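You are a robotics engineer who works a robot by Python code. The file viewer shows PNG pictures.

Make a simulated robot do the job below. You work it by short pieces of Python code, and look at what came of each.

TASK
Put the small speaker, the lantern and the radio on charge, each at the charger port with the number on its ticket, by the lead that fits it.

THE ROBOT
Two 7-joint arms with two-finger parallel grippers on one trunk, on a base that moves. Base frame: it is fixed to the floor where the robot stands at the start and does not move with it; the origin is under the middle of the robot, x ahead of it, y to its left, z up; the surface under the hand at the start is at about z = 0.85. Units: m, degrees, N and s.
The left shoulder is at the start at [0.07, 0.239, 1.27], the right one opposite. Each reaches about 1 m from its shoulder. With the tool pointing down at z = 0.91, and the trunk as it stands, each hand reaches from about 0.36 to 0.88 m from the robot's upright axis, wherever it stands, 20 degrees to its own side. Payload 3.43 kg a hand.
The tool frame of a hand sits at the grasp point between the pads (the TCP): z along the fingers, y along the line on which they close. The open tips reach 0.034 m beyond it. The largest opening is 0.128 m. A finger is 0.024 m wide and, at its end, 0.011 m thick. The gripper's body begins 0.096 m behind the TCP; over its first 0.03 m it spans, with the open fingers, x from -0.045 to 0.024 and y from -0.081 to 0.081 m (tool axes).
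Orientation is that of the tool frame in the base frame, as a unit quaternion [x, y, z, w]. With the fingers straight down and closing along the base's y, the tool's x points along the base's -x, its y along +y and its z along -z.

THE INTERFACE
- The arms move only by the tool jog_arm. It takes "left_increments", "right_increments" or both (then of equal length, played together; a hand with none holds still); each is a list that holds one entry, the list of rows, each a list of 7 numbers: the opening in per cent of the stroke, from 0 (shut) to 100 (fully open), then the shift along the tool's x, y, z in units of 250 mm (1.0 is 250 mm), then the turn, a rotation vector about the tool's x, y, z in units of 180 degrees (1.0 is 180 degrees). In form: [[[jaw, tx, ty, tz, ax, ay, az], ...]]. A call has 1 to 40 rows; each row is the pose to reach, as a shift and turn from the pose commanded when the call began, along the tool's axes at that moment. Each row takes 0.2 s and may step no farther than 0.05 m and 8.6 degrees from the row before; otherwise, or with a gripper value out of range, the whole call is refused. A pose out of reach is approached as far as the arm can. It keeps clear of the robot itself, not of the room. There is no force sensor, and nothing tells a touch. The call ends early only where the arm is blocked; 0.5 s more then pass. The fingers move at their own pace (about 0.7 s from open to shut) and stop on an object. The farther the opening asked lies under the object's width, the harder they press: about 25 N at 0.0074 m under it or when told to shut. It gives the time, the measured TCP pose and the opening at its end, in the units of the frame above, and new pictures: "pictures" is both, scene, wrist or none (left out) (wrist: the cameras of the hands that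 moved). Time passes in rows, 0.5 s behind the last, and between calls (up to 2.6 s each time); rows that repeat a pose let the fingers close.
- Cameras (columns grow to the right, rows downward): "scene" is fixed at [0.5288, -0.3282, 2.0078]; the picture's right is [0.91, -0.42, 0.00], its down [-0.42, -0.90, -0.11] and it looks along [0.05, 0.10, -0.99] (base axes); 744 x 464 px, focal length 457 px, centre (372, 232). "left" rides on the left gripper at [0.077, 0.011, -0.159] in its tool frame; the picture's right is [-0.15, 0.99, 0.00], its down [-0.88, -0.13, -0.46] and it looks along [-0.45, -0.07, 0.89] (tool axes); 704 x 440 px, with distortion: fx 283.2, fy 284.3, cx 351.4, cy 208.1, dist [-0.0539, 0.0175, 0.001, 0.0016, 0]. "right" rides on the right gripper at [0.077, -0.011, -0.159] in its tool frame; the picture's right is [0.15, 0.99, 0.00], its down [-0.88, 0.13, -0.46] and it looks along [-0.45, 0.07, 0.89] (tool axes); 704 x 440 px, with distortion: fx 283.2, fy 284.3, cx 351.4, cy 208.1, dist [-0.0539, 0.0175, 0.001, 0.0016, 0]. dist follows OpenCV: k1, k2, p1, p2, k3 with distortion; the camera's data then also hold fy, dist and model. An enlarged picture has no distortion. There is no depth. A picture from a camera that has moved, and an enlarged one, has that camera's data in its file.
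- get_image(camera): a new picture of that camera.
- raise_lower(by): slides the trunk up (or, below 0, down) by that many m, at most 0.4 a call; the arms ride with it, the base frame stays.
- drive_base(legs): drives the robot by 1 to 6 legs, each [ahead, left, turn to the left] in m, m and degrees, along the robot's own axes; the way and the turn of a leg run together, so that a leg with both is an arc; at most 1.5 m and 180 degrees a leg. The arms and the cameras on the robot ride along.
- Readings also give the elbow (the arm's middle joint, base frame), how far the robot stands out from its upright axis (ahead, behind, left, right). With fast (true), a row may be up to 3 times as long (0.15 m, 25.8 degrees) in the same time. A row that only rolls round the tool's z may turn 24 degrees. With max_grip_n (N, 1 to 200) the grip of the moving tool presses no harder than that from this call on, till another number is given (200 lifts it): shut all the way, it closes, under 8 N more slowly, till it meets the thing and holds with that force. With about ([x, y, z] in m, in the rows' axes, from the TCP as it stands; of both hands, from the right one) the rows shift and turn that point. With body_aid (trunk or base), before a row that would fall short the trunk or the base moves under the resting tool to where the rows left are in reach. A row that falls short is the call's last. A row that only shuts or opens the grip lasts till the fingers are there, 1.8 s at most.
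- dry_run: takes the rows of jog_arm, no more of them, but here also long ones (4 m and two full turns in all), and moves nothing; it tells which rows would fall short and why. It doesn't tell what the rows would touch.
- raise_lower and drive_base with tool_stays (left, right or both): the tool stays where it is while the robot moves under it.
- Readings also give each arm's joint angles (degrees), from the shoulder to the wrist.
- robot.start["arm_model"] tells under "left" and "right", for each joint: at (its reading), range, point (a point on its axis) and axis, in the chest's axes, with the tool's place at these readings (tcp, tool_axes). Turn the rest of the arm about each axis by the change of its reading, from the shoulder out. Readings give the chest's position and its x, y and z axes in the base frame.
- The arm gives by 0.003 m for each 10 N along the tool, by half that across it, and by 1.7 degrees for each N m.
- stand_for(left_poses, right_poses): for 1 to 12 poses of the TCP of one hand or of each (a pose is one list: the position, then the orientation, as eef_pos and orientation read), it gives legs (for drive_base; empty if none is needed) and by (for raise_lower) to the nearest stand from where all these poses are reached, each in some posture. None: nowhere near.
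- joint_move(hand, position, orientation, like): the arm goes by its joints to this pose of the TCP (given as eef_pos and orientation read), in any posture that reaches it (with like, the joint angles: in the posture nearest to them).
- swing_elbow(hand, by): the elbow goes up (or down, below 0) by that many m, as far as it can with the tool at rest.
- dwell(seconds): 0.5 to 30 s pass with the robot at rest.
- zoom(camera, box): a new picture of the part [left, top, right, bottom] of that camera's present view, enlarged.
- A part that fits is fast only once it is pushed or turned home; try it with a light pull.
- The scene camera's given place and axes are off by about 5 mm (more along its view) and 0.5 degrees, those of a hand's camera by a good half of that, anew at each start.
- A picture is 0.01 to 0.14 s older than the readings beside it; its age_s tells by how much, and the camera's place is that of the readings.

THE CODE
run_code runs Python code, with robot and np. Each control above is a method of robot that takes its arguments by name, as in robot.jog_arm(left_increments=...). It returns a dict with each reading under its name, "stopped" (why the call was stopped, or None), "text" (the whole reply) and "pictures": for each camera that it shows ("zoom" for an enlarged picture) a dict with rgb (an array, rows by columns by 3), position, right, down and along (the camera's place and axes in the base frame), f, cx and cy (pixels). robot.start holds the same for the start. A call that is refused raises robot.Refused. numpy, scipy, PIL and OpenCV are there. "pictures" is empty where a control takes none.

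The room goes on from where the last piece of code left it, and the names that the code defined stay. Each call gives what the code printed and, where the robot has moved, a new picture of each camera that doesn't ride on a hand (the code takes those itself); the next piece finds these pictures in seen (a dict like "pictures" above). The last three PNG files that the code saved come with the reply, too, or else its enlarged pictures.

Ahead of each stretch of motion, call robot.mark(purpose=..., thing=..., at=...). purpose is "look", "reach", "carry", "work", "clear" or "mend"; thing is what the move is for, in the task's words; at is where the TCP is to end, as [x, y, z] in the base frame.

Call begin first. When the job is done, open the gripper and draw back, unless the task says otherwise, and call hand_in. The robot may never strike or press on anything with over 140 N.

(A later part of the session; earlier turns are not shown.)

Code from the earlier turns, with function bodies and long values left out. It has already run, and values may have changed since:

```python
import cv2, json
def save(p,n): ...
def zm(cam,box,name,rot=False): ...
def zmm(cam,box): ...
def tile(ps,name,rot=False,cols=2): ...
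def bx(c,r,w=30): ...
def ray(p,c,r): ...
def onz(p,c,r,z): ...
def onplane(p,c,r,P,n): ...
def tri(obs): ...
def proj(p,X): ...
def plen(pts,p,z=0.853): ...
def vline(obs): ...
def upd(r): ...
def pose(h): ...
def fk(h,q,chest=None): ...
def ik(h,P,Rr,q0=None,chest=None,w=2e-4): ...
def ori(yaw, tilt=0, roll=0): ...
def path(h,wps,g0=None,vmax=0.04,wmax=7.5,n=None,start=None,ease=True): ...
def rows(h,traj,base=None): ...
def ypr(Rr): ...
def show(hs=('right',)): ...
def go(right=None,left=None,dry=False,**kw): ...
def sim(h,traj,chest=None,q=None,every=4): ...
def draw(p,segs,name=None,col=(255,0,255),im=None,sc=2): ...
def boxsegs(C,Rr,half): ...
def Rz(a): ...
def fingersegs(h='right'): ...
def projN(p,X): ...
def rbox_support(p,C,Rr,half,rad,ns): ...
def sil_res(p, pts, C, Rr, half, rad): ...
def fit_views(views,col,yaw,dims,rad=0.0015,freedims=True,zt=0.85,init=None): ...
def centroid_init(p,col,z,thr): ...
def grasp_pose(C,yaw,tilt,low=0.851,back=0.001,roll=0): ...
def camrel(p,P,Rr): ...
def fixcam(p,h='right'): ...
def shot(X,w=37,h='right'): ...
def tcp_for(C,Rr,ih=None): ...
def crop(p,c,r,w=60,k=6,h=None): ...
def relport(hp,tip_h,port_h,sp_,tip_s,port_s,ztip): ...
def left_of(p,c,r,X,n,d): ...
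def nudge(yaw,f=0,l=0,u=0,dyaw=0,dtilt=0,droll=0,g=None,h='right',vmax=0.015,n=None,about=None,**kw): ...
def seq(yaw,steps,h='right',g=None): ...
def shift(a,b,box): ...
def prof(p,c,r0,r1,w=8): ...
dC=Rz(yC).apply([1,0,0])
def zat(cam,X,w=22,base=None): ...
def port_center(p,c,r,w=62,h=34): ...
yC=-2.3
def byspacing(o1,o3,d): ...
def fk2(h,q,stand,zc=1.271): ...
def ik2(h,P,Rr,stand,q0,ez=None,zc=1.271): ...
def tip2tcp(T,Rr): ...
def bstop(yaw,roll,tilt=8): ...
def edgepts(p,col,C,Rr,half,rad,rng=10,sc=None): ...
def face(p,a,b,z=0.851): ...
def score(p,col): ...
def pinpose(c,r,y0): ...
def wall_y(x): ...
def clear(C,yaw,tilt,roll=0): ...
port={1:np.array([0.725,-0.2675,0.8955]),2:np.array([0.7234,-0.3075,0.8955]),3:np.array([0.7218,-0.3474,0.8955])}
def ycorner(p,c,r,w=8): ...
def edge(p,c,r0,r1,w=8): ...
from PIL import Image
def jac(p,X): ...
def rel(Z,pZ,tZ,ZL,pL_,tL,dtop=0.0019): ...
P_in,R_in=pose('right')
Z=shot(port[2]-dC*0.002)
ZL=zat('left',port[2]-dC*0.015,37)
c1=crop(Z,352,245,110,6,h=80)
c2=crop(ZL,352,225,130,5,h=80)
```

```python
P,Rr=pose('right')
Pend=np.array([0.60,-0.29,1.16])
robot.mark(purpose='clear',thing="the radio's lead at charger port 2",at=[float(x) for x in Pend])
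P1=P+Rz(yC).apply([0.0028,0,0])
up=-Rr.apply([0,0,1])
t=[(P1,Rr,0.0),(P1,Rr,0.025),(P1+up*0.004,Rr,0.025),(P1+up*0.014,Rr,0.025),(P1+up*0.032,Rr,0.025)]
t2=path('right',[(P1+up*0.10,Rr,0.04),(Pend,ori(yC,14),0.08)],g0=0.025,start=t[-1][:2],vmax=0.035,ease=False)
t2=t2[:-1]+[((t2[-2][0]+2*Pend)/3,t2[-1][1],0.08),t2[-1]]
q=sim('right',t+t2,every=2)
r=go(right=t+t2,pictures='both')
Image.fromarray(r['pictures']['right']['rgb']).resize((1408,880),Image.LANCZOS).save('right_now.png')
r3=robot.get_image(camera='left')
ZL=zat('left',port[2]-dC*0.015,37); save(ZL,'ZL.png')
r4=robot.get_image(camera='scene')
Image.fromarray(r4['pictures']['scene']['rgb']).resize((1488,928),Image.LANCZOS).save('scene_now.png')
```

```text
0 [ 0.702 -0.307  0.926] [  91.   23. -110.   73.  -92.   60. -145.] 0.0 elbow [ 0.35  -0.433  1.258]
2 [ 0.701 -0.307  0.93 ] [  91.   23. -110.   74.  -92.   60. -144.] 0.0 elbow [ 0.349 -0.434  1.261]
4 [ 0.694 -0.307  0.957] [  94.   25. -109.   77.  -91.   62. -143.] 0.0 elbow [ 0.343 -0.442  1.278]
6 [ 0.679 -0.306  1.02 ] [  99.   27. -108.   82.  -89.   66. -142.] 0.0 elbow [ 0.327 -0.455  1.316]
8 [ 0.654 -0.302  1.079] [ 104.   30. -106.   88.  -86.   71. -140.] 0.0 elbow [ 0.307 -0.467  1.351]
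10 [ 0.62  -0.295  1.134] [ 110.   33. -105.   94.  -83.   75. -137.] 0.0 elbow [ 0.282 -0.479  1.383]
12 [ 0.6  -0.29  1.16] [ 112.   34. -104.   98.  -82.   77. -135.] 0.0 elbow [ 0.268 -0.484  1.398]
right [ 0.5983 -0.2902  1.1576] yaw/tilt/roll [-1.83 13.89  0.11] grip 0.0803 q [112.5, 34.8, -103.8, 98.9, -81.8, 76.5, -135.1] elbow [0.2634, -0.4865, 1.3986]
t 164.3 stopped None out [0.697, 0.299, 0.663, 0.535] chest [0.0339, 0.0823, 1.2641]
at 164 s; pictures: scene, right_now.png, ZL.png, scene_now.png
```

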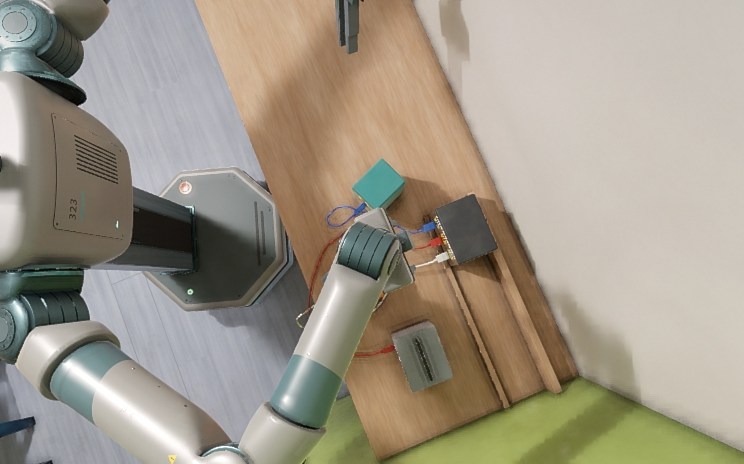

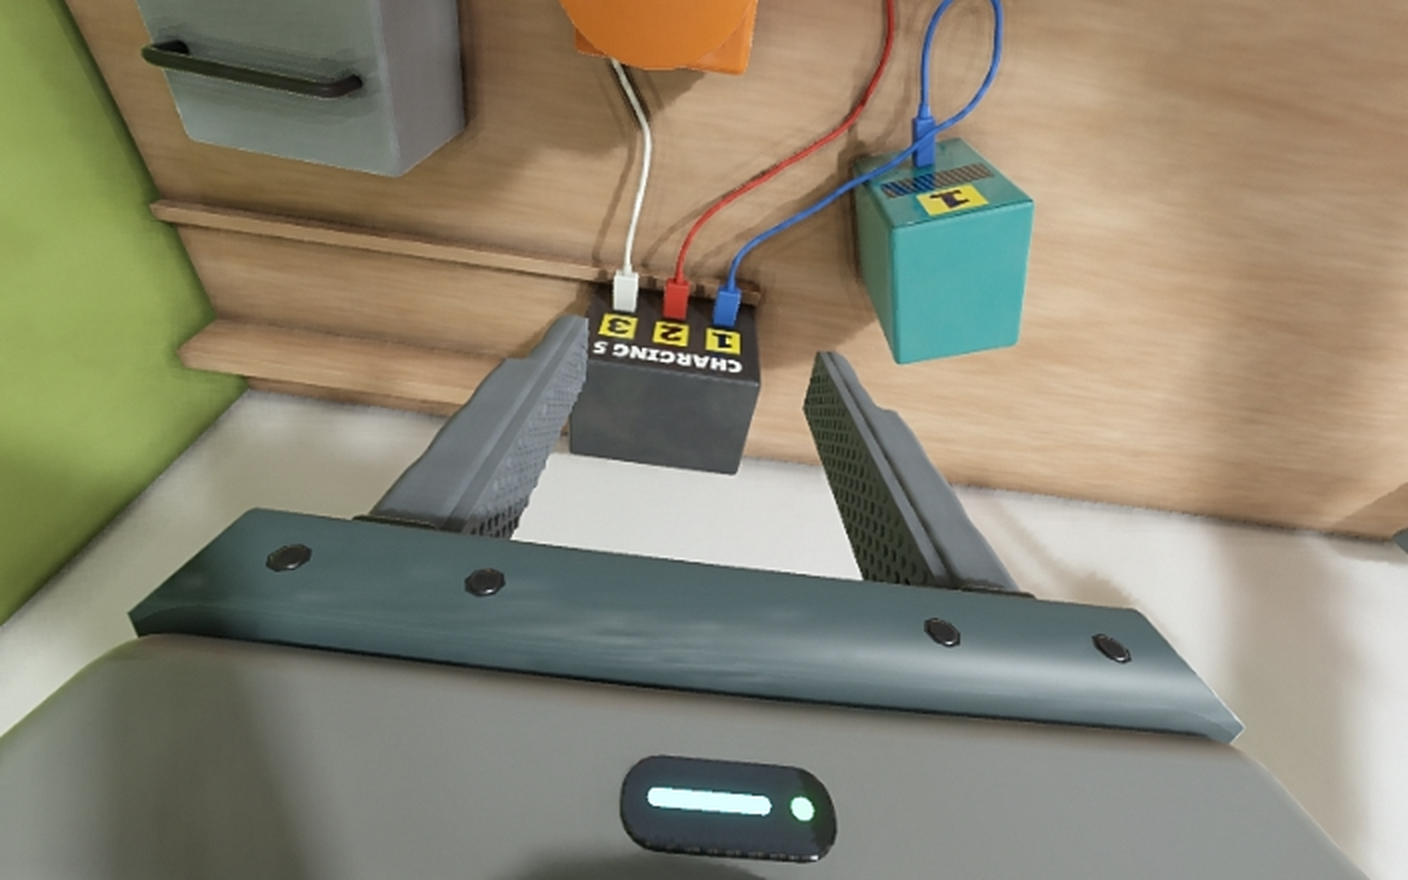

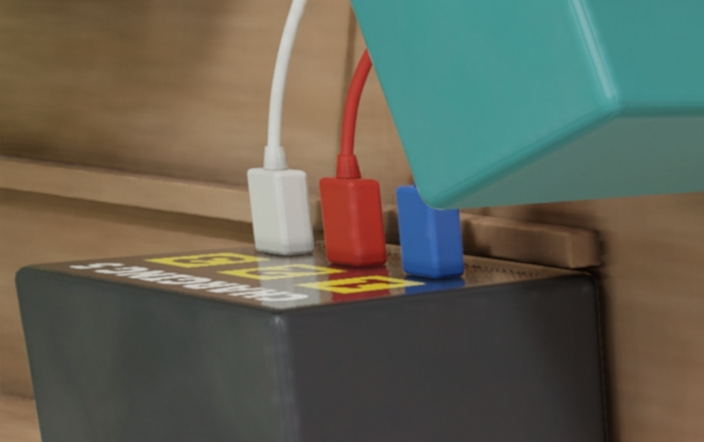

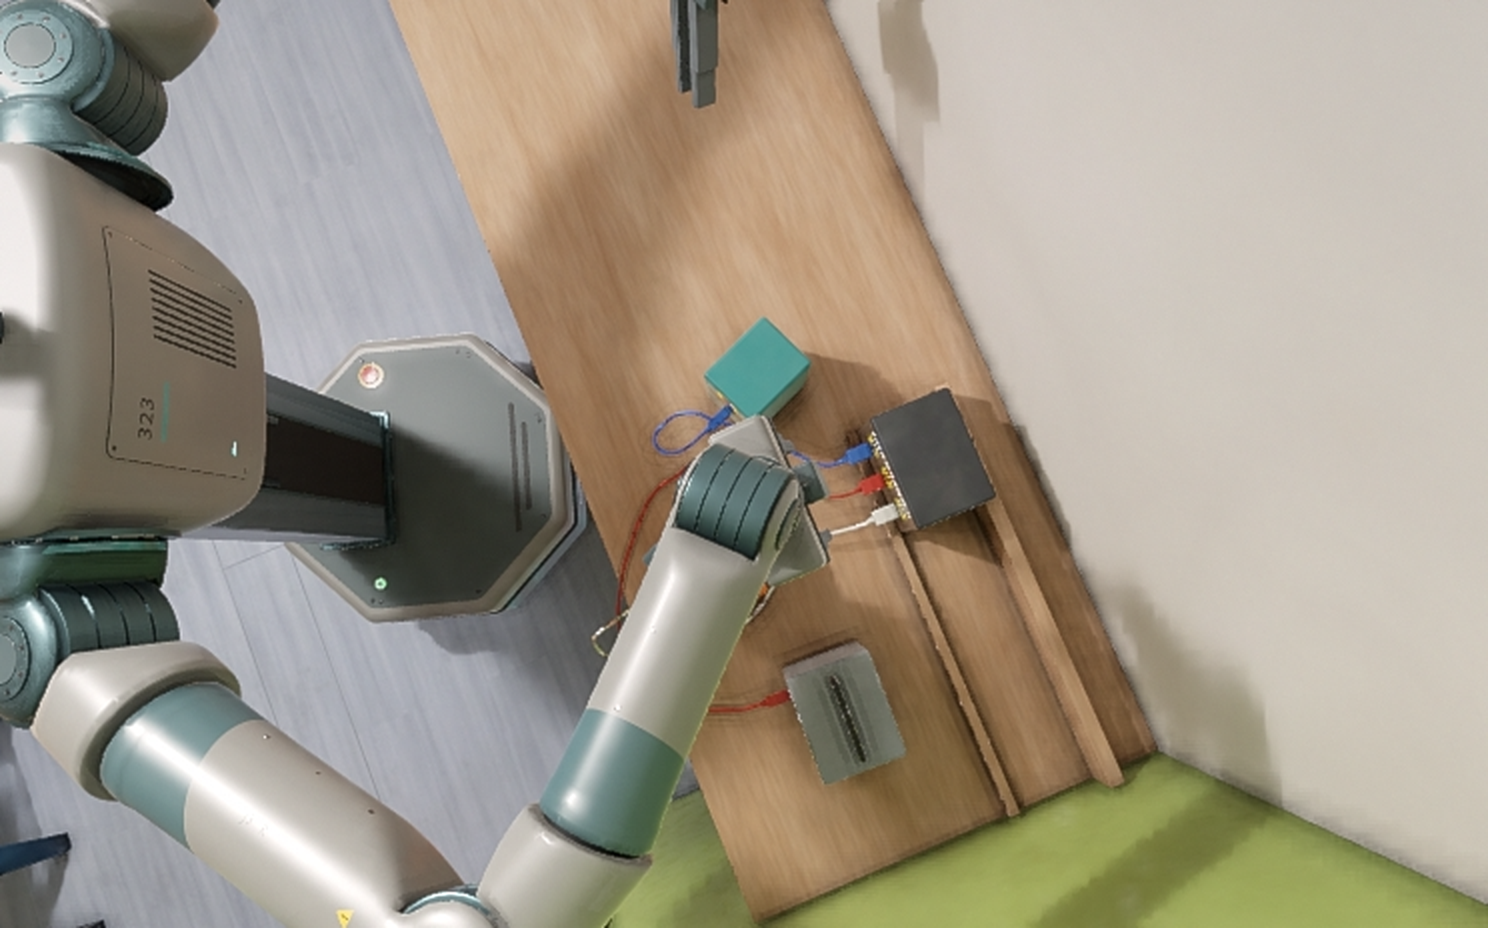

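```python
a=zat('right',port[2]+[0,0,0.02],40); b=zat('right',np.array([0.58,-0.15,0.90]),40)
c=zat('scene',np.array([0.50,-0.52,0.89]),22); d=zat('scene',np.array([0.57,-0.15,0.89]),22)
tile([dict(rgb=a['rgb'][::-1,::-1]),dict(rgb=b['rgb'][::-1,::-1]),c,d],'fin.png')
s0=robot.start['pictures']['scene']['rgb']; 
now=r4['pictures']['scene']['rgb']
def cc(i): return dict(rgb=cv2.resize(np.ascontiguousarray(i[140:410,280:520]),None,fx=3,fy=3,interpolation=cv2.INTER_CUBIC))
tile([cc(s0),cc(now)],'cmp.png')
L=robot.get_image(camera='left')['pictures']['left']
e=zmm('left',[60,0,260,125]); save(e,'e.png')
```

```text
at 164 s; pictures: fin.png, cmp.png, e.png
```

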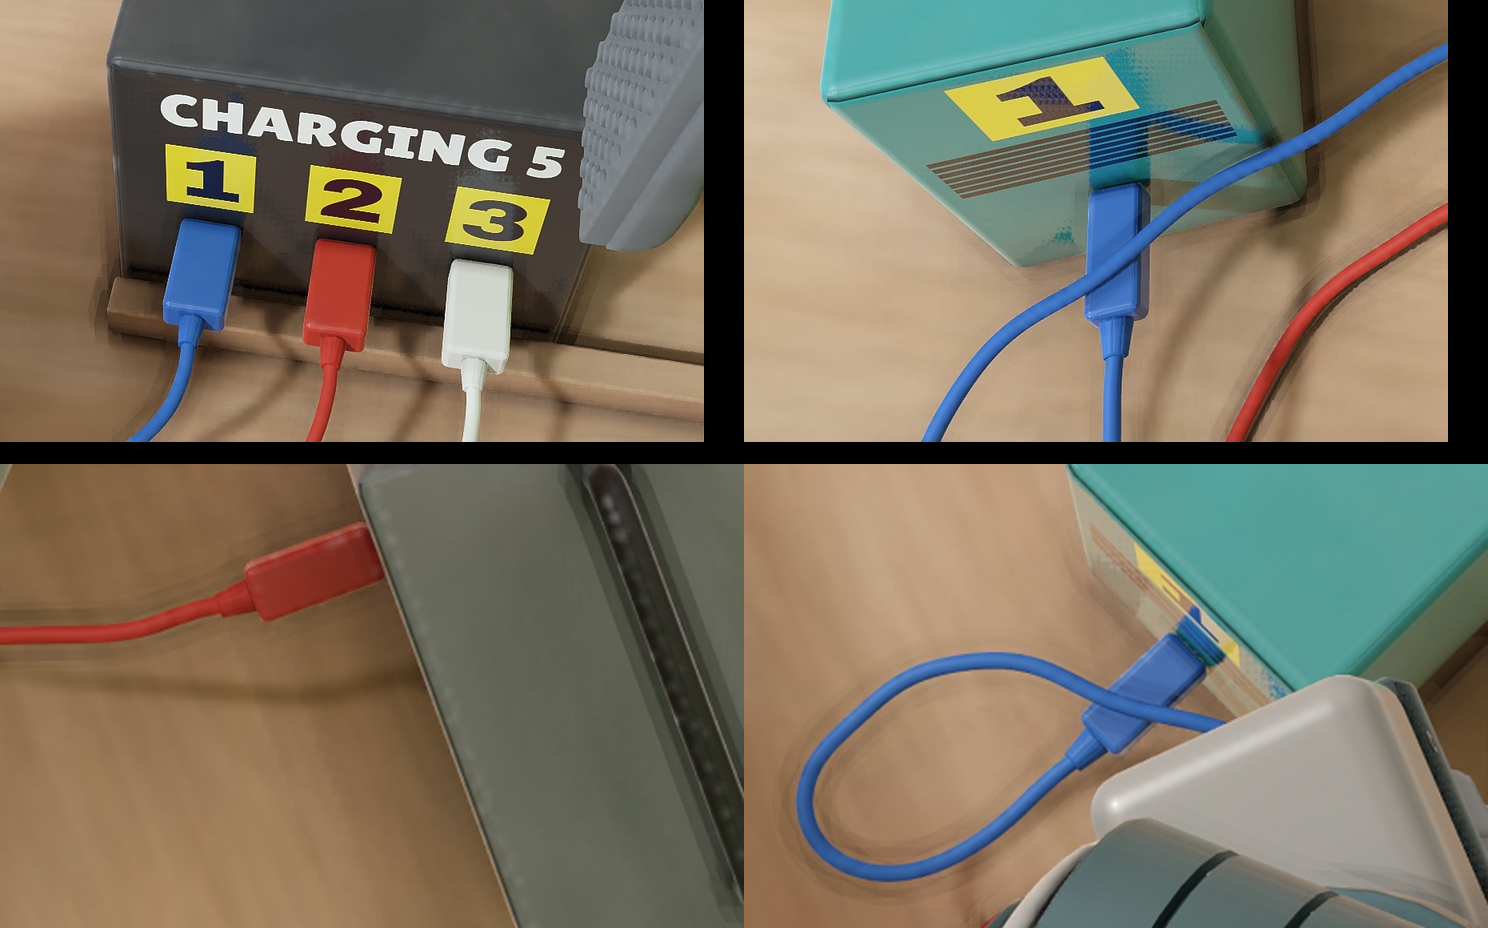

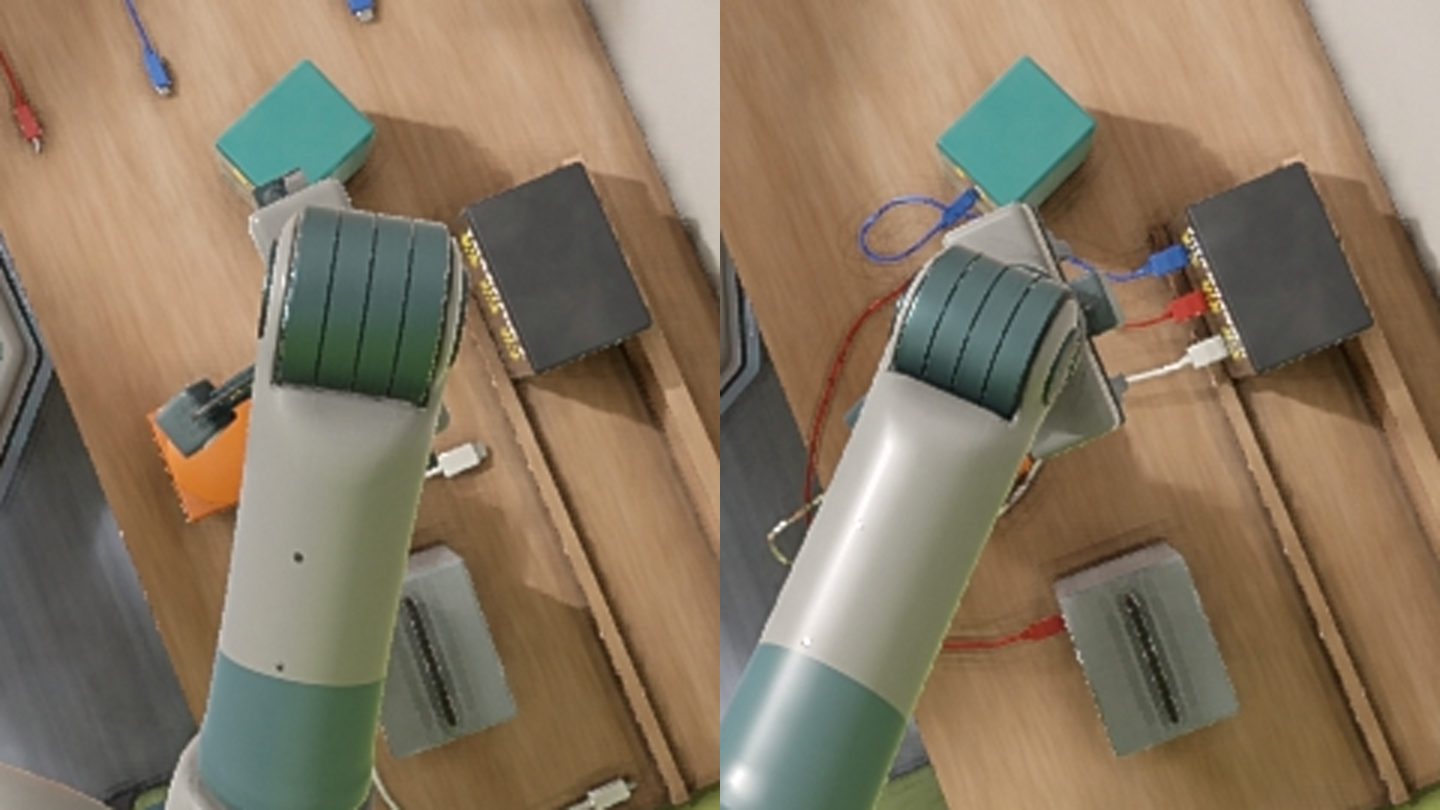

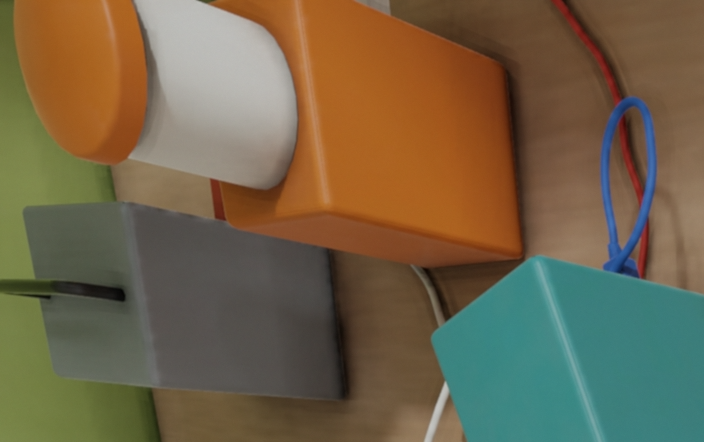

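Request:
hand_in()

```text
Handed in.
```

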